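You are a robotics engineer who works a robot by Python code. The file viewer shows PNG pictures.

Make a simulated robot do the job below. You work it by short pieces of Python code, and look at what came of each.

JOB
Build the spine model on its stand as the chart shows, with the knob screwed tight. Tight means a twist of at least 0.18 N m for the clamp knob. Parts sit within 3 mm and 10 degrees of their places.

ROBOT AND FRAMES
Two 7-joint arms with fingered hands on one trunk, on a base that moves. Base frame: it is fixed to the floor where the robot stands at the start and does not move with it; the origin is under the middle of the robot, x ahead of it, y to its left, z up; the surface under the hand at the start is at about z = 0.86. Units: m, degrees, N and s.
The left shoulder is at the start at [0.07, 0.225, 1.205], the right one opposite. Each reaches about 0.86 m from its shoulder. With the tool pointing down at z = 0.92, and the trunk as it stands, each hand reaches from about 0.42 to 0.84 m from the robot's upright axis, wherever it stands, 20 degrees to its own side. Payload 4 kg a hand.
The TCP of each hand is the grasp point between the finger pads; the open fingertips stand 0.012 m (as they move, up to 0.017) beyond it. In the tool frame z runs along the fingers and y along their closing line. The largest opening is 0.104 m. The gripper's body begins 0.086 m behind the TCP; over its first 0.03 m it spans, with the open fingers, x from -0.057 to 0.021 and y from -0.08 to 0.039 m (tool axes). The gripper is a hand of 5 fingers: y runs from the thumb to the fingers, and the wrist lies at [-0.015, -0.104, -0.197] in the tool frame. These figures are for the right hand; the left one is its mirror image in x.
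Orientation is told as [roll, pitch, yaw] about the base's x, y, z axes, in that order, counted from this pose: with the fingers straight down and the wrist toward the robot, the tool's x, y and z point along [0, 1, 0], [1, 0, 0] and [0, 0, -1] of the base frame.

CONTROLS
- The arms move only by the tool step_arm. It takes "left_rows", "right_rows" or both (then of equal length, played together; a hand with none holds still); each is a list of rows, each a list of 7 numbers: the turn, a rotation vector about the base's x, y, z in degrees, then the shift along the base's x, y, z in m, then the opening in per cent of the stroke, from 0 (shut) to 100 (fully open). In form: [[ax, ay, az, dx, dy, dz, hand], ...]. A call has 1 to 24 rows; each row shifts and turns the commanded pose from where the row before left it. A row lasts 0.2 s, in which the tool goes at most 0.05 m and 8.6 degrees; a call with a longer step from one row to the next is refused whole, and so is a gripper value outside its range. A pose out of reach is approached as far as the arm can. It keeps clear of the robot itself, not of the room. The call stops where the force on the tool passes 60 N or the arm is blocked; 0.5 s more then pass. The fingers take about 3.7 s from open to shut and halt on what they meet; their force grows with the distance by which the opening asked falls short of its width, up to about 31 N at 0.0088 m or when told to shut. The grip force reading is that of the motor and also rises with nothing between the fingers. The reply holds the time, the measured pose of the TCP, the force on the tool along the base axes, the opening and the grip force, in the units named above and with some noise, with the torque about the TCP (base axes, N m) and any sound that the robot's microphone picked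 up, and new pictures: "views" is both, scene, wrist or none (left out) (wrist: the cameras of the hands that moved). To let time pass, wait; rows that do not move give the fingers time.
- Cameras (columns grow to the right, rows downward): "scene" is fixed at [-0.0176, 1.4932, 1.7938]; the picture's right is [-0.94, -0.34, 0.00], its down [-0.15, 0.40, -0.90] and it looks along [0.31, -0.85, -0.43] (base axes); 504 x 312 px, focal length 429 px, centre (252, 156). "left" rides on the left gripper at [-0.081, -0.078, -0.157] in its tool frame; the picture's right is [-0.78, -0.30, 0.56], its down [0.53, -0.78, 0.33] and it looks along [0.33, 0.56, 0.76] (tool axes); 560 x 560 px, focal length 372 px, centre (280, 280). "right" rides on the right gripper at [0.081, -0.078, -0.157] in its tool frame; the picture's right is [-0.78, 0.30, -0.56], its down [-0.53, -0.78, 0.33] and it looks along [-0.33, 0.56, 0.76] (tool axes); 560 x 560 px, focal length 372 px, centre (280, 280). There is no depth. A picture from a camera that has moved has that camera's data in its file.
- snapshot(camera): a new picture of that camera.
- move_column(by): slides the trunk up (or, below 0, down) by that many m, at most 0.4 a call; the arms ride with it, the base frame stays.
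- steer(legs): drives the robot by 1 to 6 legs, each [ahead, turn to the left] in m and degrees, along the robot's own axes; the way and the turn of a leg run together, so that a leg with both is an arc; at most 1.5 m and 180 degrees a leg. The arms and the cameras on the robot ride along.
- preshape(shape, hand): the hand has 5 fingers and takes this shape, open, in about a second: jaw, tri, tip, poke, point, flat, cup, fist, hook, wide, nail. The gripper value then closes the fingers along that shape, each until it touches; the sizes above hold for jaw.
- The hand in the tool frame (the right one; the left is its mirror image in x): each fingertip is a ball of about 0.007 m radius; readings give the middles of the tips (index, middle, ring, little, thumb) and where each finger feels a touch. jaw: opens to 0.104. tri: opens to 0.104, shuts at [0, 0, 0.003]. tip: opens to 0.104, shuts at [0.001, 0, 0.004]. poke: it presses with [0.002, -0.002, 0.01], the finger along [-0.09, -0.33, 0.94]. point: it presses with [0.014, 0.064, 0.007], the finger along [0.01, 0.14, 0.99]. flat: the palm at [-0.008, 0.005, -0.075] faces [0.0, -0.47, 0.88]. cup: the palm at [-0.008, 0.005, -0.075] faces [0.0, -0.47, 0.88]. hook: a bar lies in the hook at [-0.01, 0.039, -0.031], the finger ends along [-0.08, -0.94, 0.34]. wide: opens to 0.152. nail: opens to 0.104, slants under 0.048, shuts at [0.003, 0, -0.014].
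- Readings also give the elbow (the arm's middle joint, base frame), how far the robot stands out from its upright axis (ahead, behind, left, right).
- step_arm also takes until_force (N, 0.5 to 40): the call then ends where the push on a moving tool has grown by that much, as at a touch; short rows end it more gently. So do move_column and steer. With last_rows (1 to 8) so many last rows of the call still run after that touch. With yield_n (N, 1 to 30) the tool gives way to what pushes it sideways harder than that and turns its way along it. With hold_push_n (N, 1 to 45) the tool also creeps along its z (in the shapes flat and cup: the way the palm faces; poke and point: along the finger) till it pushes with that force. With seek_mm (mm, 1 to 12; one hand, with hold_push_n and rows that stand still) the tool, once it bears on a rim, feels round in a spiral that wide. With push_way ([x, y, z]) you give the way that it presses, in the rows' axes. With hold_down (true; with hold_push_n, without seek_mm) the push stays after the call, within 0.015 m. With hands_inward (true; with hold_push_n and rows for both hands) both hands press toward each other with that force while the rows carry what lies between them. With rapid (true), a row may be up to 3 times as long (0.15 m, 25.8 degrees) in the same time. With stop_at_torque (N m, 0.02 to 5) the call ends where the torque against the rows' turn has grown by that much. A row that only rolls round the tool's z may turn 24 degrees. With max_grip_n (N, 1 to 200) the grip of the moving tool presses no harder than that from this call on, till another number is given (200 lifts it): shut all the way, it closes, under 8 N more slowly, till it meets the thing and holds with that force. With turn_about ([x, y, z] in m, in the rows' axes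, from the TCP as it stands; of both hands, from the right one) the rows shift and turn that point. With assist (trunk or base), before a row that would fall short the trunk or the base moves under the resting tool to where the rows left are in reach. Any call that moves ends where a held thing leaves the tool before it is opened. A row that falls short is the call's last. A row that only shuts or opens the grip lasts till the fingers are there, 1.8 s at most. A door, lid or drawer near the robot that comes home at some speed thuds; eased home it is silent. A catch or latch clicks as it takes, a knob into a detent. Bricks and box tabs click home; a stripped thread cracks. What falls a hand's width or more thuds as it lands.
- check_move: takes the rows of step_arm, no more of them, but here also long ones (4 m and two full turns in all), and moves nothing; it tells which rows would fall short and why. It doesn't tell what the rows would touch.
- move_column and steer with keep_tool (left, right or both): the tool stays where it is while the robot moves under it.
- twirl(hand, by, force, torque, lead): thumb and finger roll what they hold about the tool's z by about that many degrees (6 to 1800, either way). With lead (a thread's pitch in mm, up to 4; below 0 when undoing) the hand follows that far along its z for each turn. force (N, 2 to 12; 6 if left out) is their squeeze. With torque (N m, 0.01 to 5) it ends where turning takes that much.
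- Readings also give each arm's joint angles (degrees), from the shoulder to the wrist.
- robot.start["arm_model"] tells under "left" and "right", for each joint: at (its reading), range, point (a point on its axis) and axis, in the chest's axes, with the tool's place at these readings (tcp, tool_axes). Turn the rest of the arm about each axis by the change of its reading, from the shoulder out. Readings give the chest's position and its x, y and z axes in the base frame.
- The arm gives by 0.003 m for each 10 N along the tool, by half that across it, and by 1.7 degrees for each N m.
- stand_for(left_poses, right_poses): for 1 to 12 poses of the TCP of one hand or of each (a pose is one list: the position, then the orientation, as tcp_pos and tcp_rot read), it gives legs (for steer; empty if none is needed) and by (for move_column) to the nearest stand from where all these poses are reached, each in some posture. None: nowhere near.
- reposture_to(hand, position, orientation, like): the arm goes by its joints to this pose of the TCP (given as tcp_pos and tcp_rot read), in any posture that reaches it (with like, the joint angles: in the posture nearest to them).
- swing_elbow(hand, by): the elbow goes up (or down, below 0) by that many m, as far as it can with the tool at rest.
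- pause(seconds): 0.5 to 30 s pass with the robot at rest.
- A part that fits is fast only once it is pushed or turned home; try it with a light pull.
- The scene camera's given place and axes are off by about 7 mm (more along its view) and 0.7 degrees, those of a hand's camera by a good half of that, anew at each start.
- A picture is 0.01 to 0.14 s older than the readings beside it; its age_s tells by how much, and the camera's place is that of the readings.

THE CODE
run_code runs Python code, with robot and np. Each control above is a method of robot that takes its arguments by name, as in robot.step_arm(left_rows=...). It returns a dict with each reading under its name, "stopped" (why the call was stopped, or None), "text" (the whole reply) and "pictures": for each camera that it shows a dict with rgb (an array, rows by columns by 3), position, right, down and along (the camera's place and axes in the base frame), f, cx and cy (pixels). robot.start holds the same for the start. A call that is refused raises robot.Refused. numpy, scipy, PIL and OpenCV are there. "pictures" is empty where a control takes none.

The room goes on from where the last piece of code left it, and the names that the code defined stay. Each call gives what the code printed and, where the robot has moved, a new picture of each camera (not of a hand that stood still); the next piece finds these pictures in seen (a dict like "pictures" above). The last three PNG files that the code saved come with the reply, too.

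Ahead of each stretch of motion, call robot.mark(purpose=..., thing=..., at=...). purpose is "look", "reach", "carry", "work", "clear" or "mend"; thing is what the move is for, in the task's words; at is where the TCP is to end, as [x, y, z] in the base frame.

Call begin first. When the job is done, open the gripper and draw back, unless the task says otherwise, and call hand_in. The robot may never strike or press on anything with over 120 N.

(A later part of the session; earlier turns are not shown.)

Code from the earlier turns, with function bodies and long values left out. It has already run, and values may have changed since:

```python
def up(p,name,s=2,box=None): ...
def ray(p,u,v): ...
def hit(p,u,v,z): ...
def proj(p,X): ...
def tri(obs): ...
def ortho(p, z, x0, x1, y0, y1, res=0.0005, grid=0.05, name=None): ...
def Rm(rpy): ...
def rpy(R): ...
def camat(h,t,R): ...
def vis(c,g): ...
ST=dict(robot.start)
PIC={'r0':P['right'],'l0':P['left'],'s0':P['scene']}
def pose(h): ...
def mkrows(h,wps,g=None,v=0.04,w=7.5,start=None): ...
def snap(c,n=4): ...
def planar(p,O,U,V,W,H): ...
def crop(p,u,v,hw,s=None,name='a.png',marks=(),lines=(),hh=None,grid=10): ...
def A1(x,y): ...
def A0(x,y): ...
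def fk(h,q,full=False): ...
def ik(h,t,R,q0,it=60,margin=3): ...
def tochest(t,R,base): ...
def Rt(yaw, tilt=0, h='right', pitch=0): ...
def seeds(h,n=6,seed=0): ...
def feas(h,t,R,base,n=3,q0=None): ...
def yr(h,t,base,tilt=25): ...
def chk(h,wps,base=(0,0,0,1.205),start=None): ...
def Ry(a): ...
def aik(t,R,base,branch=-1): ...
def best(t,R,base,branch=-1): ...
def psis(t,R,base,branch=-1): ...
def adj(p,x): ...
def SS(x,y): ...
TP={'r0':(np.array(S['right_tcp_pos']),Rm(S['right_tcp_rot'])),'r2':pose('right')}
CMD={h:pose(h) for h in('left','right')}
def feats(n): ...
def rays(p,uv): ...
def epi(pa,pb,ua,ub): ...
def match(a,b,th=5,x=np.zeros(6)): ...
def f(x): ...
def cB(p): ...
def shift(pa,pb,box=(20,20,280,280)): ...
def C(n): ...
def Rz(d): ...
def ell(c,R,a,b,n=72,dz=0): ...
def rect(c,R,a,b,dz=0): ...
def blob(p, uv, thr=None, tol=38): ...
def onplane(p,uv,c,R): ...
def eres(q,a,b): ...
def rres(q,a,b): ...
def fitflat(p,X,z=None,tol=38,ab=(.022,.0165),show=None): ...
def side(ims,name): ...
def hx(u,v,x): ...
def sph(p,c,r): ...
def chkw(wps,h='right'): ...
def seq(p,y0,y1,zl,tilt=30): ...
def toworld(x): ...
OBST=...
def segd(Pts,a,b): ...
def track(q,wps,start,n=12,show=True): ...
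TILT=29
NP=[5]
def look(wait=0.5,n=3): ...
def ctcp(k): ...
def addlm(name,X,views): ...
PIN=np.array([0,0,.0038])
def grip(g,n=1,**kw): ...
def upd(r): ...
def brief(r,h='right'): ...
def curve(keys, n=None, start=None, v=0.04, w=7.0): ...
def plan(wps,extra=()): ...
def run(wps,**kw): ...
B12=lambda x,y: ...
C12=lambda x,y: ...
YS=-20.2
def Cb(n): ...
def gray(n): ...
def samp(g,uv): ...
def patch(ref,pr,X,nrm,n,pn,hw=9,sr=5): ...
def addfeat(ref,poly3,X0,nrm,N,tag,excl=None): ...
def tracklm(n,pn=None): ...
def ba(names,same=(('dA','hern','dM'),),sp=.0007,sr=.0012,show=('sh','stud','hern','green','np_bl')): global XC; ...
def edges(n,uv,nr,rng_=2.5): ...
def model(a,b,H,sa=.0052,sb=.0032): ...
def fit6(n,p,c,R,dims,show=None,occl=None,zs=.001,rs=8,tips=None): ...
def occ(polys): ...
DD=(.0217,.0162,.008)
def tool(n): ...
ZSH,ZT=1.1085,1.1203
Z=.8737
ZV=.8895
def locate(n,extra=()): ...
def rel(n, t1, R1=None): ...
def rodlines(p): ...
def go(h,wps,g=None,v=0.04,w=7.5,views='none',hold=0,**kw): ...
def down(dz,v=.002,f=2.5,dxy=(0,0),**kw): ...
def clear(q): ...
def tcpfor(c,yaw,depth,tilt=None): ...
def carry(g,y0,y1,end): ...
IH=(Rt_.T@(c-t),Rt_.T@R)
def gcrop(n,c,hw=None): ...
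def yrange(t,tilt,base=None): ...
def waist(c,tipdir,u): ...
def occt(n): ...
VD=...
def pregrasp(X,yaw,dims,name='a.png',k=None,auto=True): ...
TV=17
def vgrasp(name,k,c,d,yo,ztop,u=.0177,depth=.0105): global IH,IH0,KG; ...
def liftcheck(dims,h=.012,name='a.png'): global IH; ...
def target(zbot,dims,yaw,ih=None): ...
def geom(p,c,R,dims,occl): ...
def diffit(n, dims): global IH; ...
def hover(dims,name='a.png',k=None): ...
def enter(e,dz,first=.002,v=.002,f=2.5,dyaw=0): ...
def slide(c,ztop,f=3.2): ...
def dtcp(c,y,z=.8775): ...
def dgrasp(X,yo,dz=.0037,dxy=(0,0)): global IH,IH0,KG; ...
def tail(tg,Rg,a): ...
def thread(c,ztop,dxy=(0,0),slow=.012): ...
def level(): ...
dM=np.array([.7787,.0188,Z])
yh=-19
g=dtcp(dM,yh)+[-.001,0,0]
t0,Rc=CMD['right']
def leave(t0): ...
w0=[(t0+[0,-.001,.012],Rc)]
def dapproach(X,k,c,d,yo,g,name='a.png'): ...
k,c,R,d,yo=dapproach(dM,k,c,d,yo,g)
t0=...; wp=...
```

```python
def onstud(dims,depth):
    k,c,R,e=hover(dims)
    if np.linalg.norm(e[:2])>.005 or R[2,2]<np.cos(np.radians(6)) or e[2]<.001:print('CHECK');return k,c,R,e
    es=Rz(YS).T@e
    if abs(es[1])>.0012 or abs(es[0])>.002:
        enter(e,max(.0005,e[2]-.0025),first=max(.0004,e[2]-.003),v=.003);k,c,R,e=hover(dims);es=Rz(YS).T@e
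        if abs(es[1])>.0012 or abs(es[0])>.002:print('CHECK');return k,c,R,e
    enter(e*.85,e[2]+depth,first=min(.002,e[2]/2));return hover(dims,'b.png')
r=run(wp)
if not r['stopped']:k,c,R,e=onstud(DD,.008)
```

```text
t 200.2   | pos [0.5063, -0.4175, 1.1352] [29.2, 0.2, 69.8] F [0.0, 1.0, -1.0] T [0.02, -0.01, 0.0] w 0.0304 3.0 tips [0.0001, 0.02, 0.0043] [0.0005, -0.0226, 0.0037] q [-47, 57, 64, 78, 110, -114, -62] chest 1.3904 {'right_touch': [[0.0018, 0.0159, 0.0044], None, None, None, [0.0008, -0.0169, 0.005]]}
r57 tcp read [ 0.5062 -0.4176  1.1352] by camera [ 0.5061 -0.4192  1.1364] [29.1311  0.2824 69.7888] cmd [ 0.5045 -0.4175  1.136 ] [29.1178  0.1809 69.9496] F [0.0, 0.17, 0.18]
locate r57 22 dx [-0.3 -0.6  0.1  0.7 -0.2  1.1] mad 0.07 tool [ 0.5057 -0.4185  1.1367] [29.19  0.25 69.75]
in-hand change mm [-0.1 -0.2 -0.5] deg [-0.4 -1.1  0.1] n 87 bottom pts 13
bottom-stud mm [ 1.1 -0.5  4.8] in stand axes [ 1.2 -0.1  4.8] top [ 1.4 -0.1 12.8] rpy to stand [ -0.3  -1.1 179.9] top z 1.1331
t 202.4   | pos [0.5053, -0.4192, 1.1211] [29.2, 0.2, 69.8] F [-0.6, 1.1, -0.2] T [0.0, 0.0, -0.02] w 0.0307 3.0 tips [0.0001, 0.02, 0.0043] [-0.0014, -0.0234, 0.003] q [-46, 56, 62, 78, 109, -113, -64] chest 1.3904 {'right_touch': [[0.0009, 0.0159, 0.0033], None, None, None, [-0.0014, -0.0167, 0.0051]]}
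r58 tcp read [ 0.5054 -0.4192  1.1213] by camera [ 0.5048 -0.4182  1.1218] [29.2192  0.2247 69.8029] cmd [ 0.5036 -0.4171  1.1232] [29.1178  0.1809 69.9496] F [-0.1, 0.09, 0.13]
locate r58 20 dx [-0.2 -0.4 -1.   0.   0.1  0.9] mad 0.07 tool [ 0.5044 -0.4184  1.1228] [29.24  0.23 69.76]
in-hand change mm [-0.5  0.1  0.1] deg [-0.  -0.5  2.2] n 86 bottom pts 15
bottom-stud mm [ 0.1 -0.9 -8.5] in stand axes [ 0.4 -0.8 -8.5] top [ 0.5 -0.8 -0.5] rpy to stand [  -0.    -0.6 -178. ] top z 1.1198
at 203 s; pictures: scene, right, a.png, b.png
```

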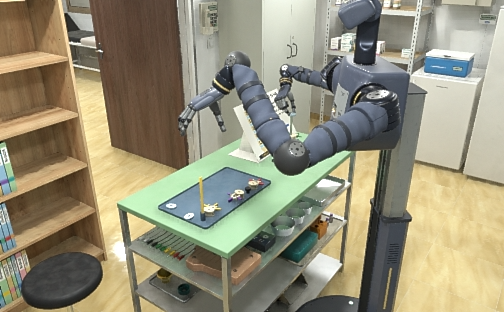

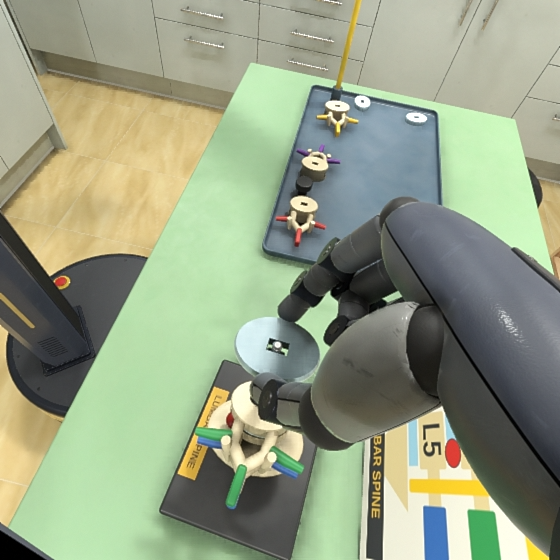

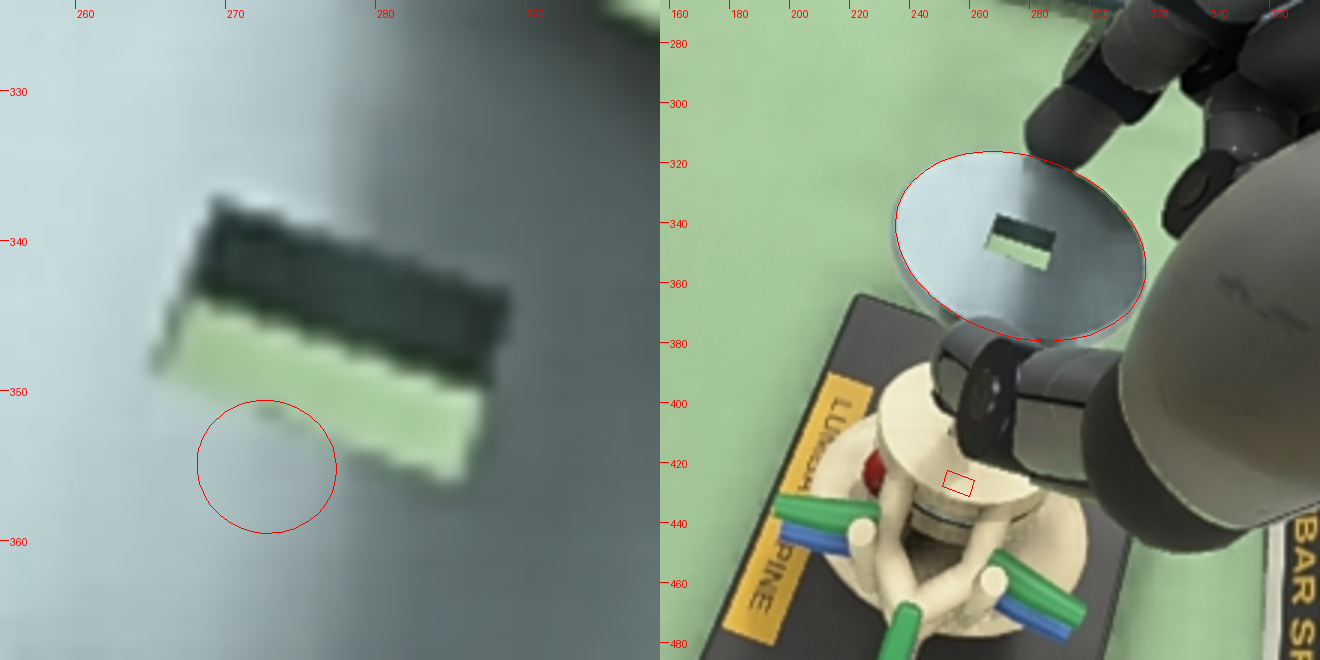

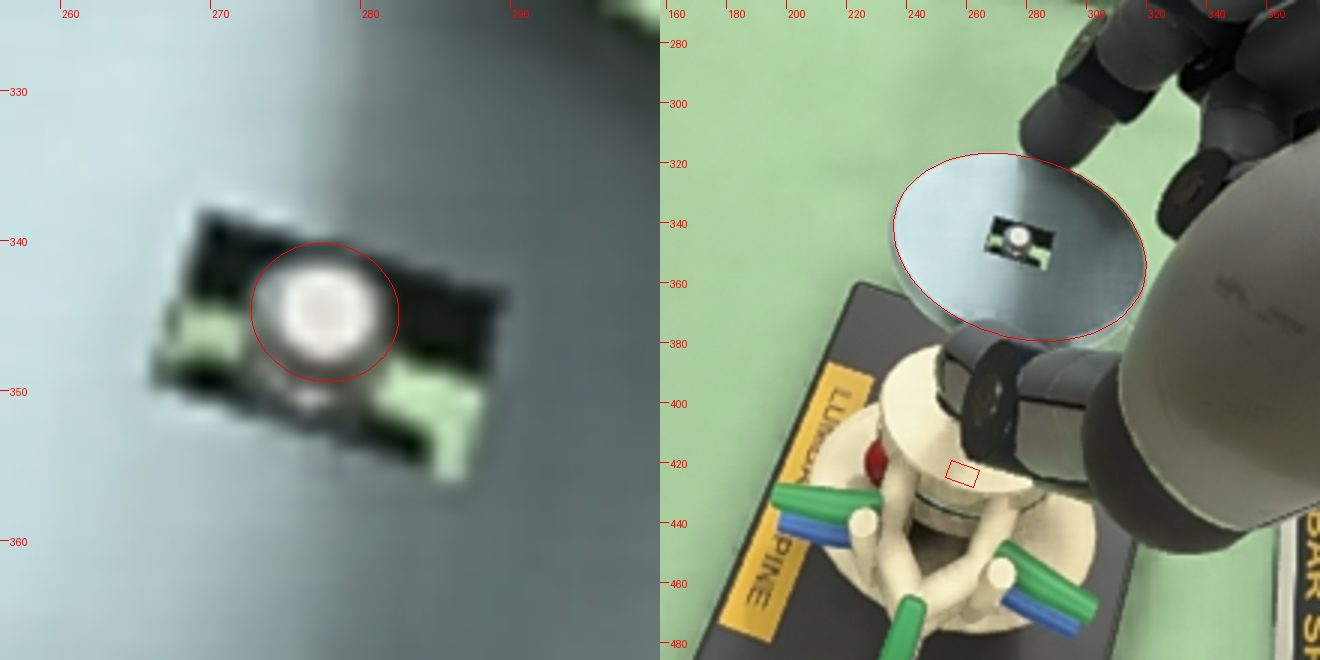

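```python
def thread(c,ztop,dxy=(0,0),slow=.012,dyaw=0):
    t0=CMD['right'][0]+[dxy[0],dxy[1],0];dz=c[2]-ztop;Rc=CMD['right'][1];R1=Rz(dyaw)@Rc;t0=t0+Rc@IH[0]-R1@IH[0]
    wps=[(t0-[0,0,.001],R1,None,.003),(t0-[0,0,slow],None,None,.002)]
    if dz-.004>slow+.002:wps.append((t0-[0,0,dz-.004],None,None,.011 if dz>.07 else .005))
    wps.append((t0-[0,0,dz+.004],None,None,.0016))
    return go('right',wps,until_force=3)
r=thread(c,1.016,(-.0003,.0008),dyaw=-1.3)
k,c,R,e=hover(DD);brief(ST)
```

```text
t 209.3 STOP: stopped in row 20 (right hand): the force on the tool changed by as much as was asked; the commanded pose now  | pos [0.5047, -0.4174, 1.0196] [29.2, 0.4, 68.8] F [0.8, -0.7, 1.1] T [-0.03, 0.04, -0.03] w 0.0293 3.1 tips [0.0003, 0.0219, 0.0041] [0.0011, -0.0225, 0.0027] q [-39, 54, 45, 69, 104, -104, -75] chest 1.3902 {'right_touch': [[0.0008, 0.0163, 0.0043], None, None, None, [-0.0003, -0.0174, 0.0044]], 'stopped in row 20 (right hand)': "the force on the tool changed by as much as was asked; the commanded pose now lies on the row's line, as far along as the tool got"}
r59 tcp read [ 0.5046 -0.4174  1.0197] by camera [ 0.5037 -0.4174  1.019 ] [29.2476  0.2362 68.8196] cmd [ 0.5033 -0.4163  1.0196] [29.1178  0.1809 68.6496] F [1.71, -1.16, 0.83]
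locate r59 14 dx [-0.3  0.  -0.9  0.2  0.1  1.2] mad 0.11 tool [ 0.5033 -0.4178  1.0196] [29.29  0.23 68.76]
in-hand change mm [-1.1  0.3  0.5] deg [ 1.2 -0.6 -0.5] n 70 bottom pts 14
bottom-stud mm [  -0.6   -0.9 -111.2] in stand axes [  -0.3   -1.  -111.2] top [  -0.2   -0.9 -103.2] rpy to stand [  1.2  -0.7 178.3] top z 1.0171
t 209.8   | pos [0.5046, -0.4174, 1.0197] [29.2, 0.4, 68.8] F [1.71, -1.16, 0.83] T [-0.02, 0.01, -0.01] w 0.0286 5.2 tips [-0.0008, 0.0207, 0.0042] [-0.0003, -0.0225, 0.0031] q [-39, 54, 45, 69, 105, -104, -75] chest 1.3902 {'right_touch': [[-0.0006, 0.0166, 0.0042], None, None, None, [-0.0019, -0.0173, 0.0038]]}
at 210 s; pictures: scene, right, a.png
```

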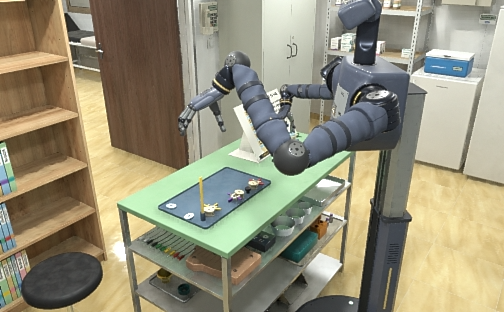

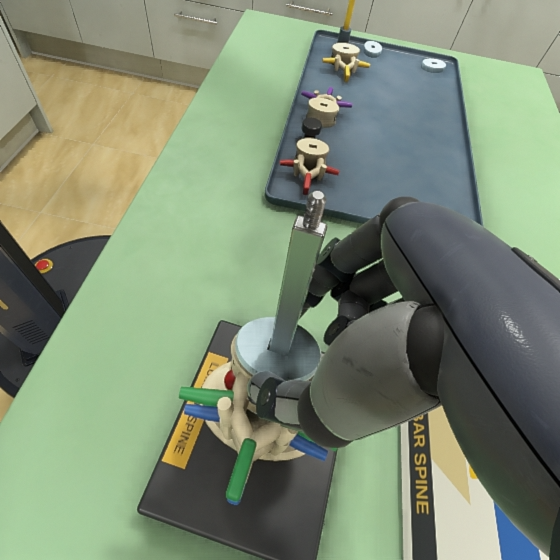

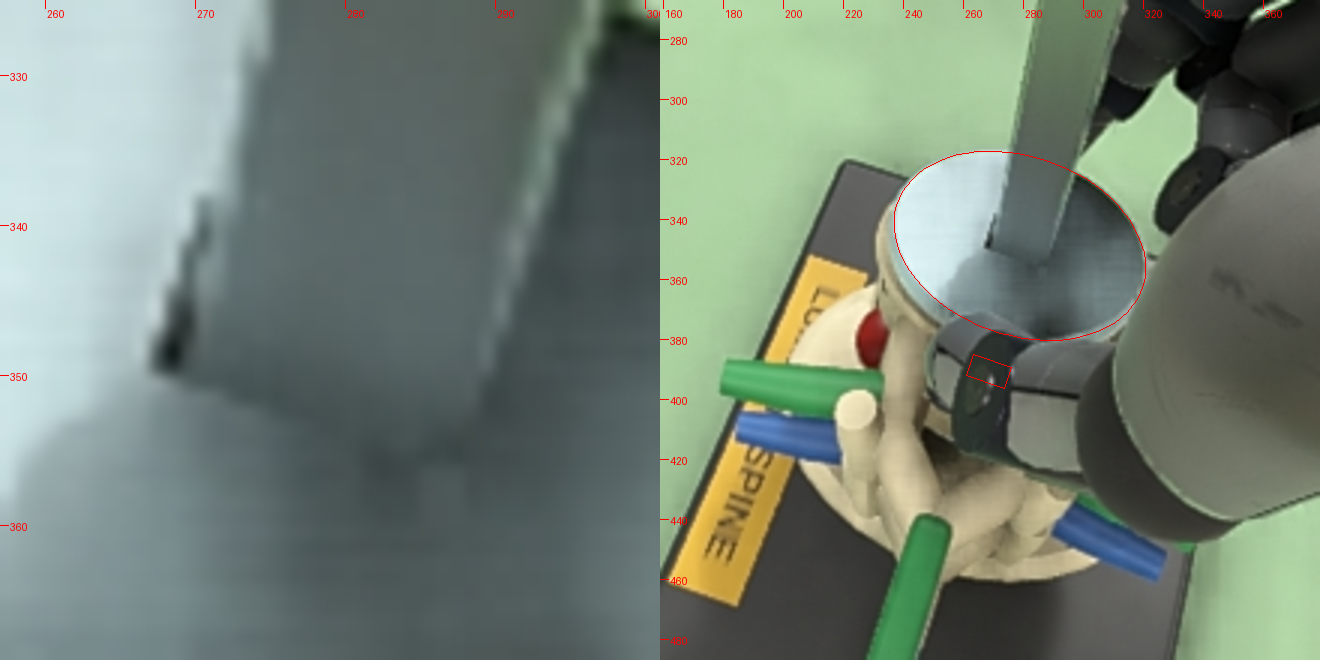

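```python
robot.mark(purpose='clear',thing='third disc',at=[0.545,-0.435,1.08])
r=grip(42)
side([crop(PIC['r12'],322,25,14,14,None,grid=5),crop(PIC['r44'],38,35,35,6,None),crop(PIC['l0'],250,315,14,14,None,grid=5),crop(PIC['l2'],341,354,14,14,None,grid=5)],'a.png')
print(tri([(Cb('r12'),322.7,22),(PIC['l0'],230+72/4,130+735/4),(PIC['l2'],250+358/4,130+890/4)]))
for n in('r37','r38','r44','r48'):
    for nm,X in(('yellow',[.668,.178,ZV]),('dL',[.731,.226,Z]),('dFar',[.834,.183,Z]),('purple',[.608,.008,ZV]),('red',[.5795,-.0887,ZV])):
        try:
            x,xh=fitflat(Cb(n),X,tol=25)
            if np.linalg.norm(xh[:2]-X[:2])<.01:print(n,nm,x,xh[:3])
        except Exception as ex_:pass
yellow=np.array([.668,.177,ZV]);tipdir=-94.5;g=tcpfor(waist(yellow,tipdir,.0177),tipdir+90,.0105,TV);t0,Rc=CMD['right']
w0=[(t0+[.001,0,.01],Rc)]
wp=w0+curve([([.545,-.435,1.08],66,TILT),([.61,-.32,1.11],52,26),([.68,-.03,1.04],15,20),(g+[0,-.003,.042],tipdir+90,TV)],start=w0[-1],n=21)+[(g+[0,0,.034],Rt(tipdir+90,TV)),(g+[0,0,.031],Rt(tipdir+90,TV))]
plan(wp,[(g,Rt(tipdir+90,TV))])
```

```text
t 211.3   | pos [0.5031, -0.4171, 1.0177] [29.2, 0.3, 68.8] F [0.37, -0.55, 0.61] T [0.01, -0.02, -0.08] w 0.0437 0.0 tips [0.0002, 0.0293, 0.0036] [-0.0003, -0.0293, 0.0027] q [-39, 54, 45, 69, 105, -104, -75] chest 1.3902 {}
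(array([0.6728, 0.2269, 1.0512]), [array([-0. ,  0.2]), array([-0.5, -0.3]), array([0.3, 0.2])])
r37 yellow [   0.6679    0.1805 -185.2628    0.023     0.0164] [   0.6678    0.1808 -181.9688]
r37 dL [ 0.7312  0.2282 78.9575  0.0209  0.0159] [ 0.7313  0.2283 77.7185]
r37 dFar [   0.8375    0.1845 -176.329     0.0212    0.0159] [   0.8375    0.1844 -184.496 ]
r37 red [  0.5785  -0.0876 168.768    0.0209   0.0157] [  0.5785  -0.0876 168.0503]
r38 yellow [  0.6681   0.1791 174.1265   0.0231   0.0163] [  0.668    0.1789 174.414 ]
r38 dL [ 0.7314  0.2271 79.5742  0.0213  0.0158] [ 0.7313  0.2271 81.2678]
r38 dFar [   0.8372    0.1834 -177.0119    0.0213    0.0156] [   0.8372    0.1831 -175.    ]
r38 red [  0.579   -0.0884 168.4797   0.0207   0.0156] [  0.579   -0.0884 168.3837]
r44 yellow [  0.669    0.1791 174.4393   0.0231   0.0165] [  0.6691   0.1792 174.8487]
r44 dL [ 0.7324  0.227  79.1498  0.0211  0.0159] [ 0.7323  0.227  79.3565]
r44 dFar [   0.8384    0.183  -178.0258    0.0213    0.0157] [   0.8384    0.1829 -176.6845]
r44 purple [  0.6066   0.0062 160.4581   0.0222   0.0162] [  0.6067   0.0061 160.4657]
r48 yellow [  0.6682   0.1805 174.8861   0.0231   0.0165] [  0.6682   0.1805 175.2917]
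r48 dL [ 0.7315  0.2286 78.8264  0.0212  0.0159] [ 0.7314  0.2286 79.2116]
r48 dFar [   0.8375    0.1848 -177.462     0.0214    0.0158] [   0.8376    0.1849 -175.6445]
rows 24 ok True end [ 16.  12. -33.  83.  -9. -60.  74.] margin [26. 35. 98. 31. 54.  7. 98.] {'rod': 0.066, 'chart': 0.129, 'nerve': 0.097, 'cam': 0.065, 'h_rod': 0.016, 'h_chart': 0.094, 'h_nerve': 0.059}
every row is in reach
at 211 s; pictures: scene, right, a.png
```

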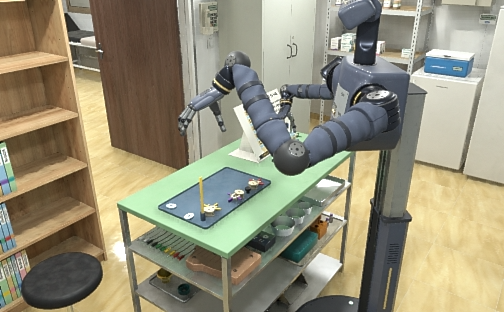

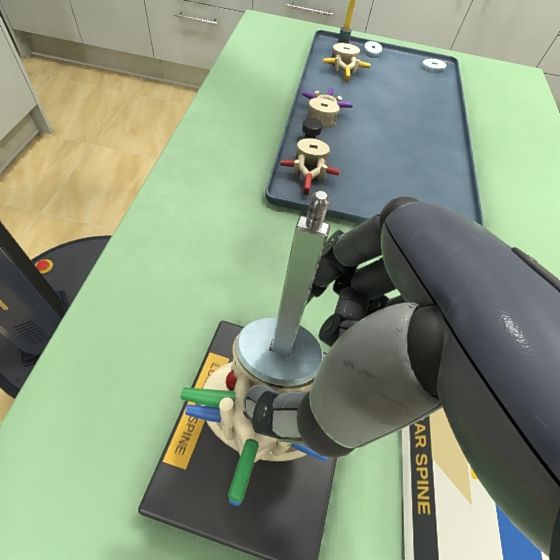

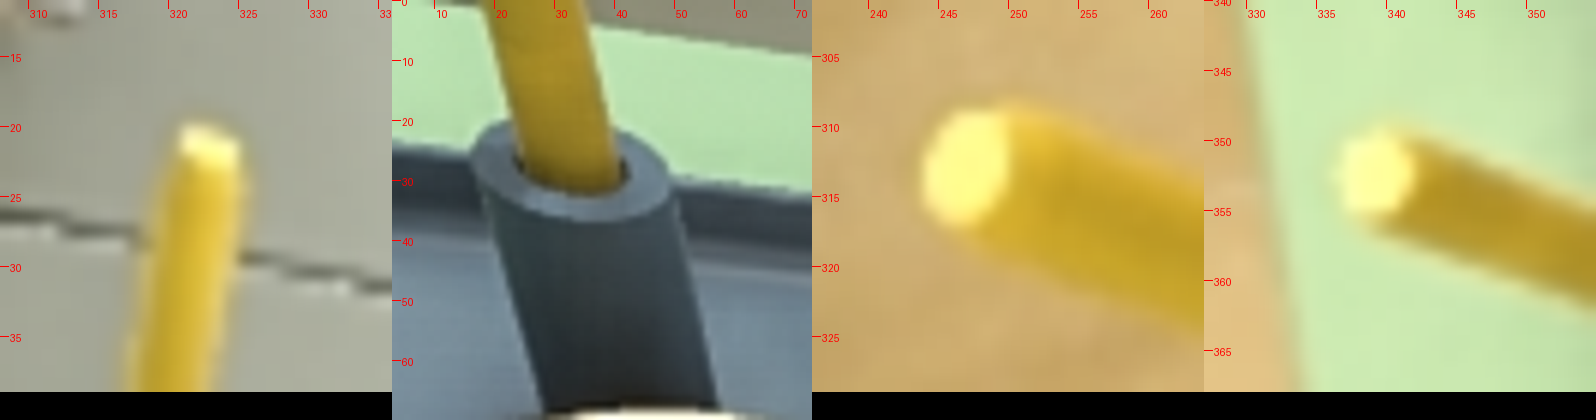

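```python
VD.update(yellow=(.0234,.0168,.025),purple=(.0224,.0164,.025),red=(.0213,.016,.025))
OBST['nerve']=np.array([[.672,.225,z] for z in np.linspace(.87,1.054,20)])
robot.mark(purpose='reach',thing='L3 vertebra (yellow)',at=g.round(3).tolist())
r=run([(a,b,42 if i<3 else 50) for i,(a,b) in enumerate(wp)])
k,c,R,d,yo=pregrasp(yellow,tipdir+90,VD['yellow'])
```

```text
t 216.5   | pos [0.668, 0.1586, 0.9123] [16.8, 0.4, -4.3] F [0.3, 0.0, 0.3] T [-0.01, -0.01, 0.0] w 0.0506 0.1 tips [0.0004, 0.0329, 0.0031] [-0.0001, -0.0335, 0.0031] q [19, 16, -36, 88, -5, -66, 75] chest 1.3915 {}
r60 tcp read [0.6678 0.1583 0.9123] by camera [0.6681 0.1584 0.9131] [16.9596  0.4464 -4.2631] cmd [0.6665 0.1582 0.9136] [17.   0.  -4.5] F [-0.24, -0.22, 0.23]
fit r60 c [0.6686 0.1775 0.8896] rpy [-0.   0.5 -4.9] normal [ 0.008 -0.001  1.   ] n 150 mad 0.21
a.png origin 162 270 scale 7
offset mm along/across pinch [-0.5 18.1  0. ] yaw diff -0.6 depth -20.4
at 217 s; pictures: scene, right, a.png
```

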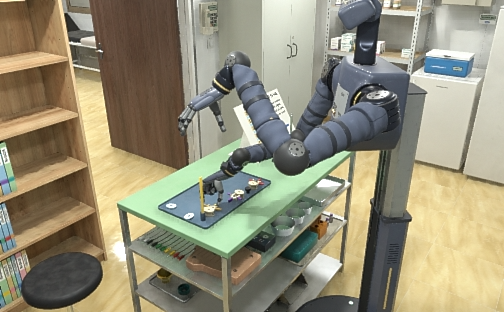

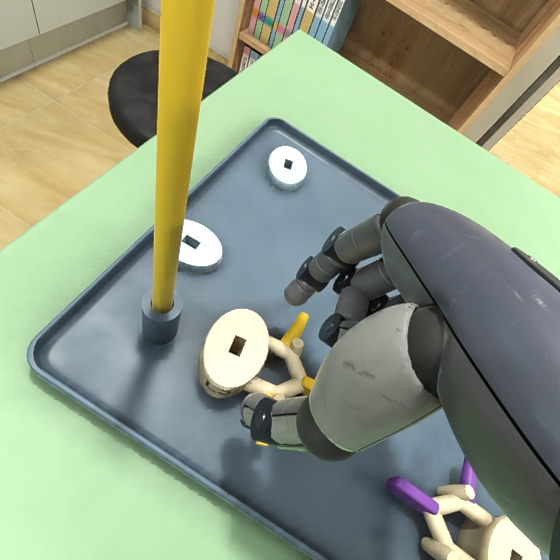

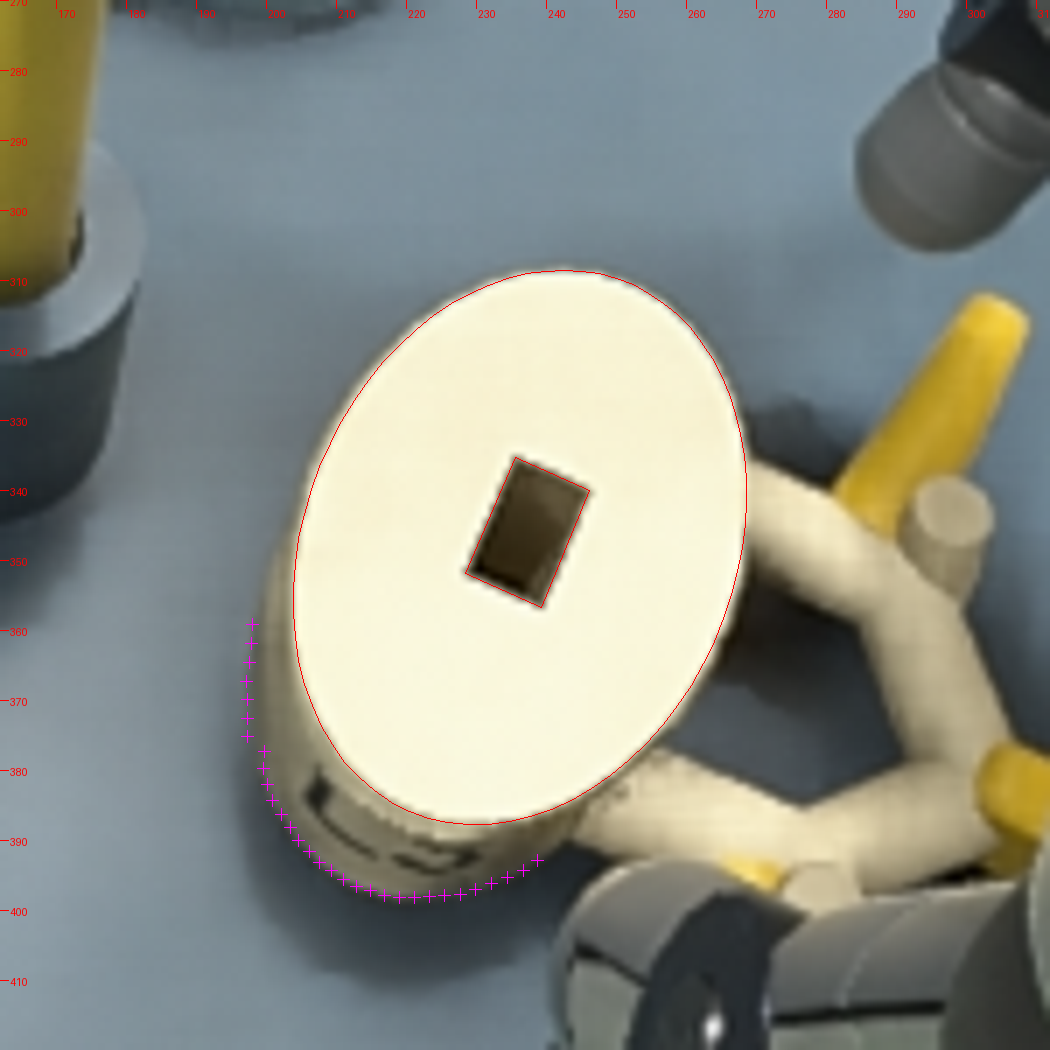

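```python
def vgrasp(name,k,c,d,yo,ztop,u=.0177,depth=.0105):
    global IH,KG,IH0
    t,R=tool(k);y=rpy(R)[2];t0,Rc=CMD['right'];sh=d-Rz(y)@[-.0012,u,0]+.3*((t+TP[k][0])/2-t0);dy=(yo-y+90)%180-90
    R1=Rz(dy)@Rc;g=np.r_[t0[:2]+sh[:2],ztop-depth-(R1@PIN)[2]]
    r=go('right',[(g+[0,0,.022],R1,None,.01),(g,None,None,.006)],until_force=3)
    k,c,R,d,yo=pregrasp(np.r_[c[:2],ztop],yo,VD[name],None)
    off=Rz(y).T@d
    if r['stopped'] or abs(off[1]-u)>.002 or abs(off[0])>.004:print('not closing');return False
    r=grip(0,2,max_grip_n=6.5)
    k1=look(0);k1,c,R,d,yo=pregrasp(np.r_[c[:2],ztop],yo,VD[name],None,k=k1)
    t,Rt_=tool(k1);IH=IH0=(Rt_.T@(c-t),Rt_.T@R);KG=k1;return True
if vgrasp('yellow',k,c,d,yo,ZV):
    robot.mark(purpose='carry',thing='L3 vertebra (yellow)',at=[0.496,-0.435,1.034])
    liftcheck(VD['yellow'])
    diffit('r%d'%(NP[0]-1),VD['yellow'])
    tg,Rg=target(ZT+.006,VD['yellow'],YS,level());e=rpy(Rg);print(tg,e)
    t0=CMD['right'][0];a=np.array([.012,.002,.01])
    wp=curve([(t0+[0,-.01,.04],-4,TV),([.685,-.08,1.05],0,TV),([.61,-.34,1.16],-8,e[0]),(tg+a,e[2],e[0],e[1])],n=21)+tail(tg,Rg,a)
    plan(wp,[(tg-[0,0,.11],Rg)])
```

```text
t 218.8   | pos [0.6679, 0.1579, 0.8826] [16.9, 0.4, -4.8] F [-0.2, 0.0, 0.5] T [0.01, 0.01, 0.02] w 0.0506 0.1 tips [0.0004, 0.0329, 0.0031] [-0.0001, -0.0335, 0.0031] q [18, 14, -36, 83, -7, -61, 76] chest 1.3915 {}
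r61 tcp read [0.668  0.1579 0.8823] by camera [0.6665 0.1592 0.8841] [16.9306  0.3996 -4.6787] cmd [0.6677 0.1586 0.8826] [17.     0.    -5.116] F [0.04, -0.01, -0.05]
fit r61 c [0.667  0.1784 0.8909] rpy [ 0.   0.5 -4.2] normal [ 0.008 -0.001  1.   ] n 150 mad 0.23
offset mm along/across pinch [-0.7 18.2  0. ] yaw diff 0.5 depth 9.8
t 221.2   | pos [0.668, 0.1578, 0.8823] [16.9, 0.4, -4.8] F [0.05, 0.25, 0.02] T [0.0, -0.02, 0.02] w 0.0282 6.0 tips [-0.0002, 0.0217, 0.004] [0.0002, -0.0222, 0.0032] q [18, 14, -36, 83, -7, -61, 77] chest 1.3915 {'right_touch': [[0.0001, 0.0167, 0.0037], None, None, None, [-0.0001, -0.0185, 0.0025]]}
r62 tcp read [0.668  0.1578 0.8823] by camera [0.6665 0.1592 0.8842] [16.9243  0.4023 -4.6834] cmd [0.6677 0.1586 0.8826] [17.     0.    -5.116] F [0.05, 0.25, 0.02]
fit r62 c [0.6675 0.1772 0.8909] rpy [ 0.1  0.4 -3.3] normal [ 0.007 -0.002  1.   ] n 130 mad 0.22
offset mm along/across pinch [-0.1 17.1  0. ] yaw diff 1.4 depth 9.8
t 222.3   | pos [0.6686, 0.1577, 0.8934] [16.9, 0.4, -4.8] F [0.6, 0.3, -1.5] T [-0.03, 0.02, 0.01] w 0.028 7.1 tips [-0.0002, 0.0217, 0.004] [0.0002, -0.0222, 0.0032] q [18, 15, -36, 85, -7, -63, 76] chest 1.3915 {'right_touch': [[-0.0001, 0.0167, 0.0041], None, None, None, [0.0002, -0.0179, 0.0026]]}
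r63 tcp read [0.6688 0.1579 0.8935] by camera [0.669  0.1575 0.8962] [16.9688  0.3169 -4.8184] cmd [0.6677 0.1586 0.8946] [17.     0.    -5.116] F [0.0, -0.07, -0.39]
t 222.8   | pos [0.6688, 0.1579, 0.8935] [16.9, 0.4, -4.8] F [0.0, -0.07, -0.39] T [-0.01, 0.02, -0.01] w 0.028 6.6 tips [-0.0002, 0.0217, 0.004] [0.0002, -0.0222, 0.0032] q [18, 15, -36, 85, -7, -63, 76] chest 1.3915 {'right_touch': [[-0.0008, 0.0166, 0.0039], None, None, None, [0.0, -0.0176, 0.0032]]}
fit r63 c [0.6699 0.1759 0.903 ] rpy [-1.5  1.1 -4.1] normal [0.02  0.024 1.   ] n 130 mad 0.18
IH [ 0.0196 -0.0007 -0.0012] [ 0.0193 -0.0006 -0.0012]
in-hand change mm [ 0.   0.3 -0.5] deg [-1.6  0.2 -0.5] n 122 bottom pts 24
[ 0.496  -0.4347  1.1446] [ 18.3318   0.2893 -21.147 ]
rows 24 ok True end [-49.  15.  70. 114.  67. -62.   3.] margin [11. 38. 63. 21. 88. 41. 96.] {'rod': 0.07, 'chart': 0.213, 'nerve': 0.1, 'cam': 0.068, 'h_rod': 0.019, 'h_chart': 0.129, 'h_nerve': 0.063}
every row is in reach
at 223 s; pictures: scene, right, a.png
```

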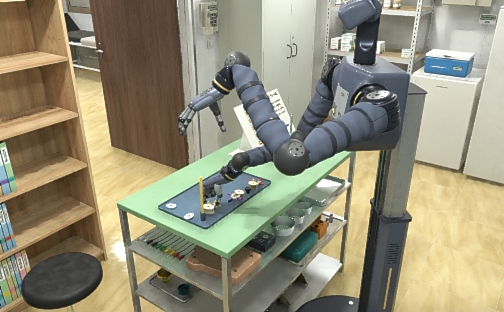

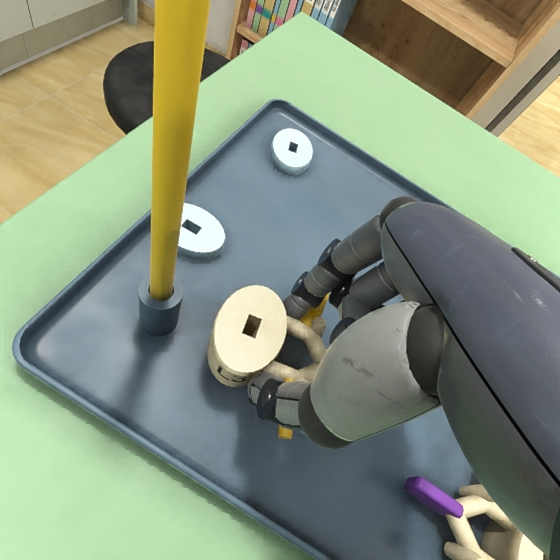

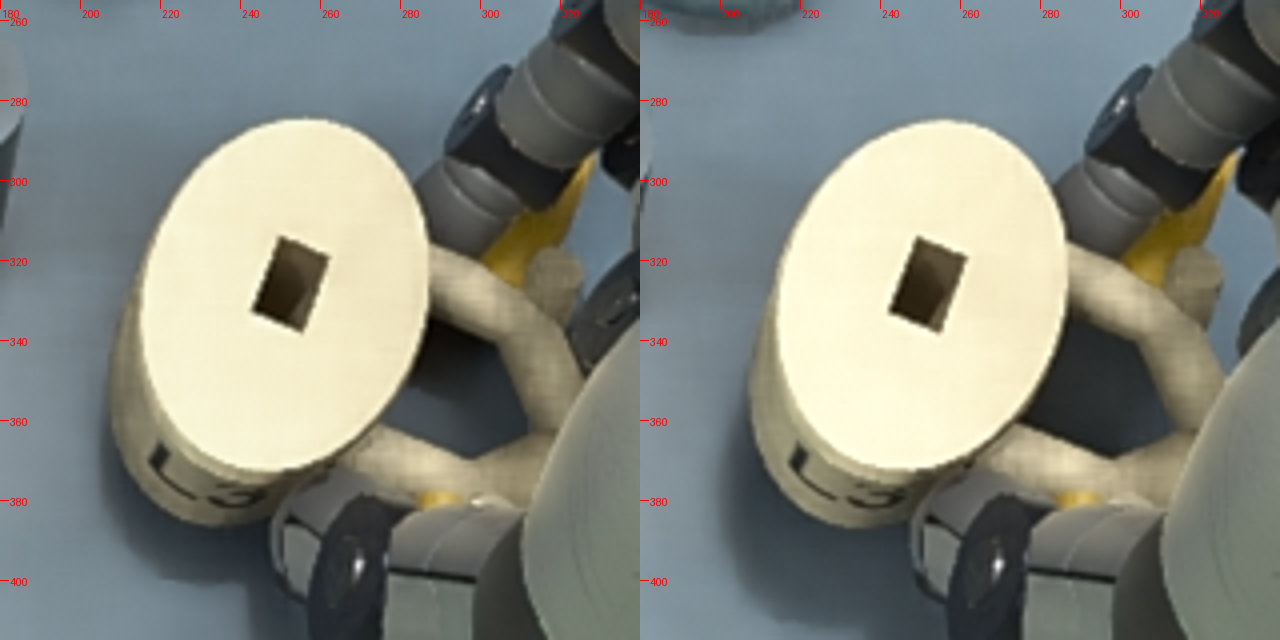

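```python
r=run(wp)
if not r['stopped']:k,c,R,e=onstud(VD['yellow'],.007)
```

```text
t 227.8   | pos [0.4983, -0.4358, 1.1453] [18.3, 0.6, -21.2] F [-0.3, -0.2, -0.4] T [0.0, 0.02, -0.04] w 0.028 6.5 tips [-0.0002, 0.0217, 0.004] [-0.0009, -0.0229, 0.0026] q [-48, 21, 85, 122, 72, -81, 12] chest 1.3913 {'right_touch': [[-0.0001, 0.0165, 0.005], None, None, None, [0.0001, -0.0189, 0.0035]]}
r64 tcp read [ 0.4982 -0.4358  1.1453] by camera [ 0.497  -0.4343  1.1455] [ 18.3044   0.6311 -21.2982] cmd [ 0.496  -0.4347  1.1446] [ 18.3318   0.2893 -21.147 ] F [0.08, -0.2, -0.57]
locate r64 55 dx [ 0.7 -0.2  0.5  0.2  0.8 -1.4] mad 0.08 tool [ 0.4975 -0.4353  1.1454] [ 18.23   0.61 -21.25]
in-hand change mm [-0.2  0.  -0.5] deg [-1.8 -0.   0.1] n 116 bottom pts 24
bottom-stud mm [ 1.  -0.9  6.7] in stand axes [ 1.2 -0.5  6.7] top [ 1.5 -0.4 31.7] rpy to stand [-0.4  0.6  0.5] top z 1.152
t 230.1   | pos [0.4969, -0.4334, 1.1297] [18.3, 0.6, -21.2] F [0.5, 0.2, -1.5] T [0.01, 0.0, -0.04] w 0.028 6.1 tips [-0.0002, 0.0217, 0.004] [-0.0009, -0.0229, 0.0026] q [-47, 19, 83, 122, 71, -79, 11] chest 1.3913 {'right_touch': [[0.0004, 0.0169, 0.0041], None, None, None, [-0.0001, -0.0179, 0.0028]]}
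r65 tcp read [ 0.4971 -0.4334  1.1294] by camera [ 0.4967 -0.4351  1.1296] [ 18.2047   0.5642 -21.2601] cmd [ 0.4952 -0.4339  1.1309] [ 18.3318   0.2893 -21.147 ] F [-0.09, -0.04, -0.33]
locate r65 56 dx [-0.5 -0.4 -0.4 -0.3 -0.8 -0.2] mad 0.08 tool [ 0.4968 -0.4343  1.1299] [ 18.23   0.6  -21.24]
in-hand change mm [-0.1  0.  -0.8] deg [-1.6 -0.1  0.5] n 117 bottom pts 22
bottom-stud mm [ 0.5  0.2 -9. ] in stand axes [ 0.4  0.3 -9. ] top [ 0.6  0.4 16. ] rpy to stand [-0.2  0.5  0.9] top z 1.1363
at 231 s; pictures: scene, right, a.png, b.png
```

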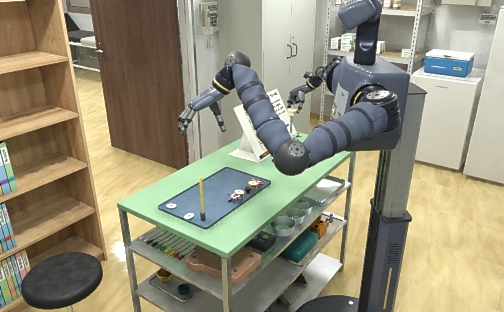

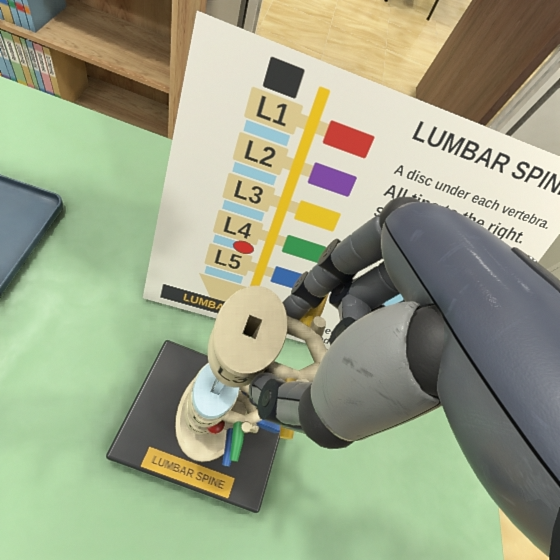

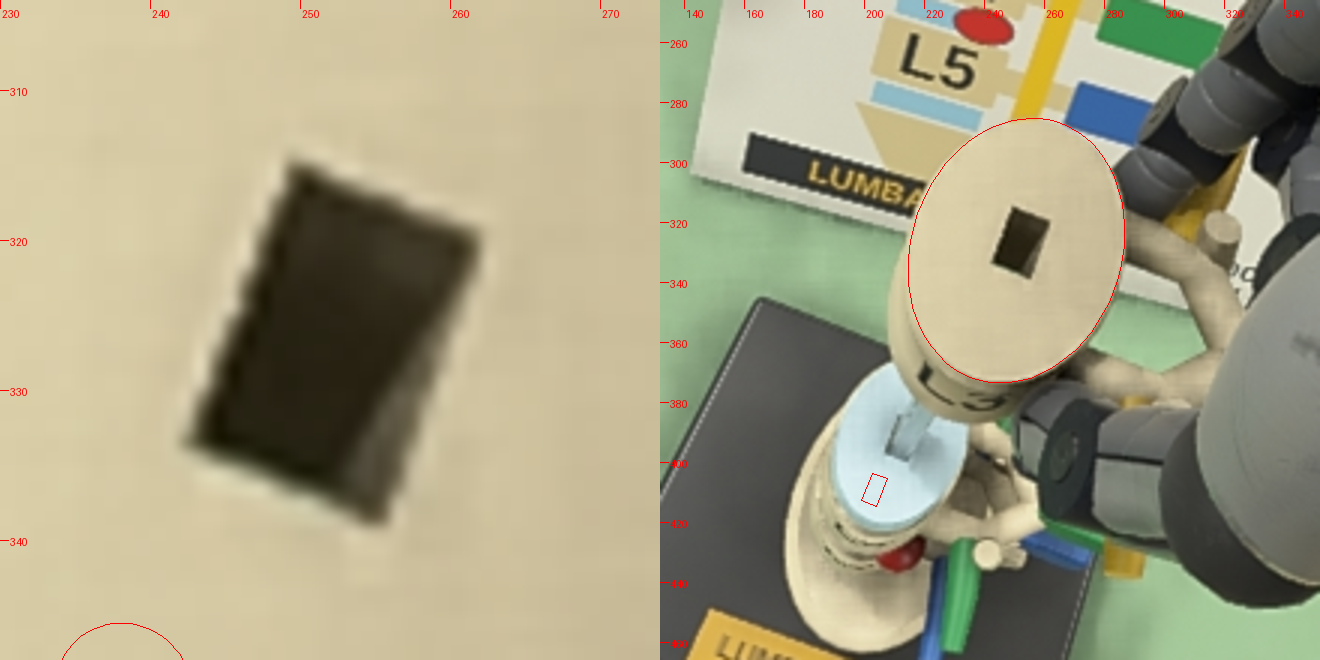

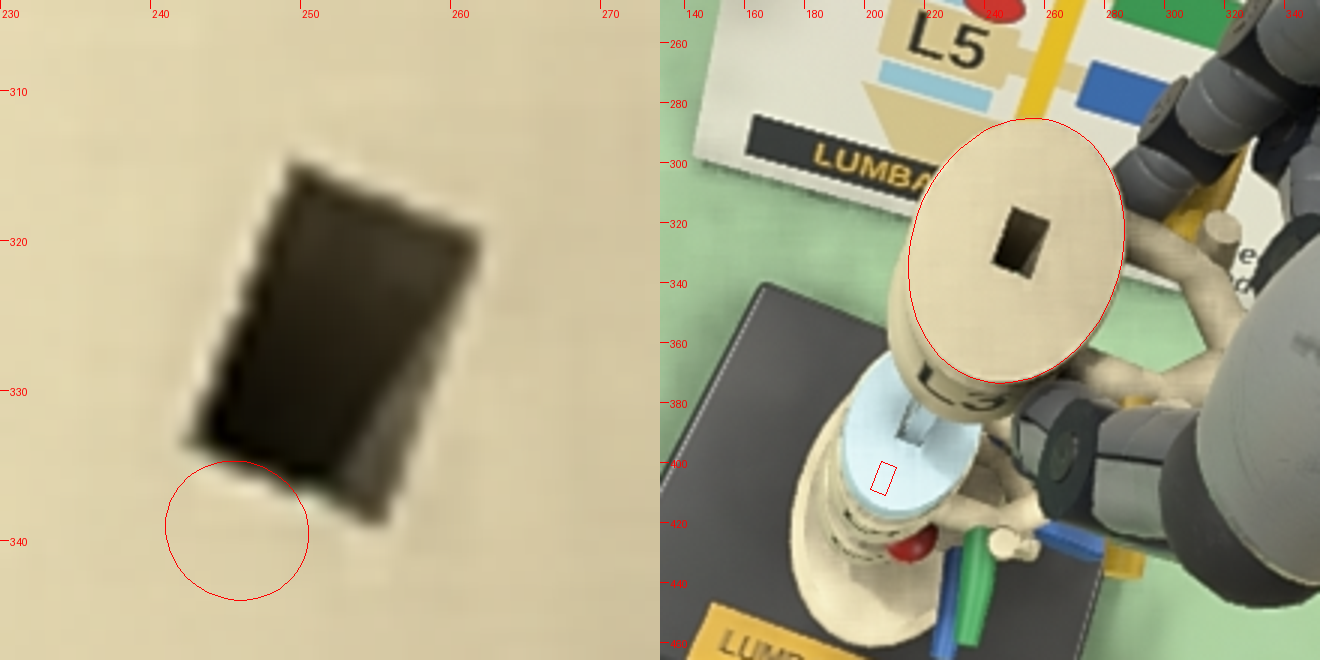

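```python
r=thread(c,1.042,(-.0004,-.0002))
k,c,R,e=hover(VD['yellow']);brief(ST)
ortho(Cb('r60'),.8745,.64,.89,.12,.29,.00022,grid=.01,name='b.png')
```

```text
t 232.8 STOP: stopped in row 8 (right hand): the force on the tool changed by as much as was asked; the commanded pose now l | pos [0.4947, -0.4346, 1.1193] [18.3, 0.6, -21.2] F [1.6, 0.3, -0.8] T [-0.01, 0.0, -0.04] w 0.0293 5.8 tips [-0.0002, 0.0217, 0.004] [-0.0003, -0.0228, 0.0031] q [-46, 18, 82, 121, 70, -78, 10] chest 1.3913 {'right_touch': [[0.0013, 0.0171, 0.0032], None, None, None, [0.0003, -0.0182, 0.0025]], 'stopped in row 8 (right hand)': "the force on the tool changed by as much as was asked; the commanded pose now lies on the row's line, as far along as the tool got"}
r66 tcp read [ 0.4947 -0.4345  1.1193] by camera [ 0.4944 -0.4339  1.1194] [ 18.293    0.606  -21.2434] cmd [ 0.4948 -0.4341  1.1193] [ 18.3318   0.2893 -21.147 ] F [1.19, -0.58, -0.78]
locate r66 57 dx [ 0.3 -0.8 -0.  -0.2  0.7 -0.5] mad 0.08 tool [ 0.495  -0.4343  1.1199] [ 18.24   0.6  -21.24]
in-hand change mm [-0.1  0.2  0.1] deg [-0.8 -2.8 -0.7] n 114 bottom pts 23
bottom-stud mm [ -0.1   0.3 -18.1] in stand axes [ -0.2   0.3 -18.1] top [-1.1 -0.   6.8] rpy to stand [ 0.6 -2.2 -0.4] top z 1.1271
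t 233.3   | pos [0.4947, -0.4345, 1.1193] [18.3, 0.6, -21.2] F [1.19, -0.58, -0.78] T [-0.02, 0.0, -0.04] w 0.0303 3.1 tips [-0.0002, 0.0217, 0.004] [-0.0005, -0.0244, 0.0033] q [-46, 18, 82, 121, 70, -78, 10] chest 1.3913 {'right_touch': [[-0.0001, 0.0171, 0.0029], None, None, None, [-0.0001, -0.0179, 0.003]]}
at 233 s; pictures: scene, right, a.png, b.png
```

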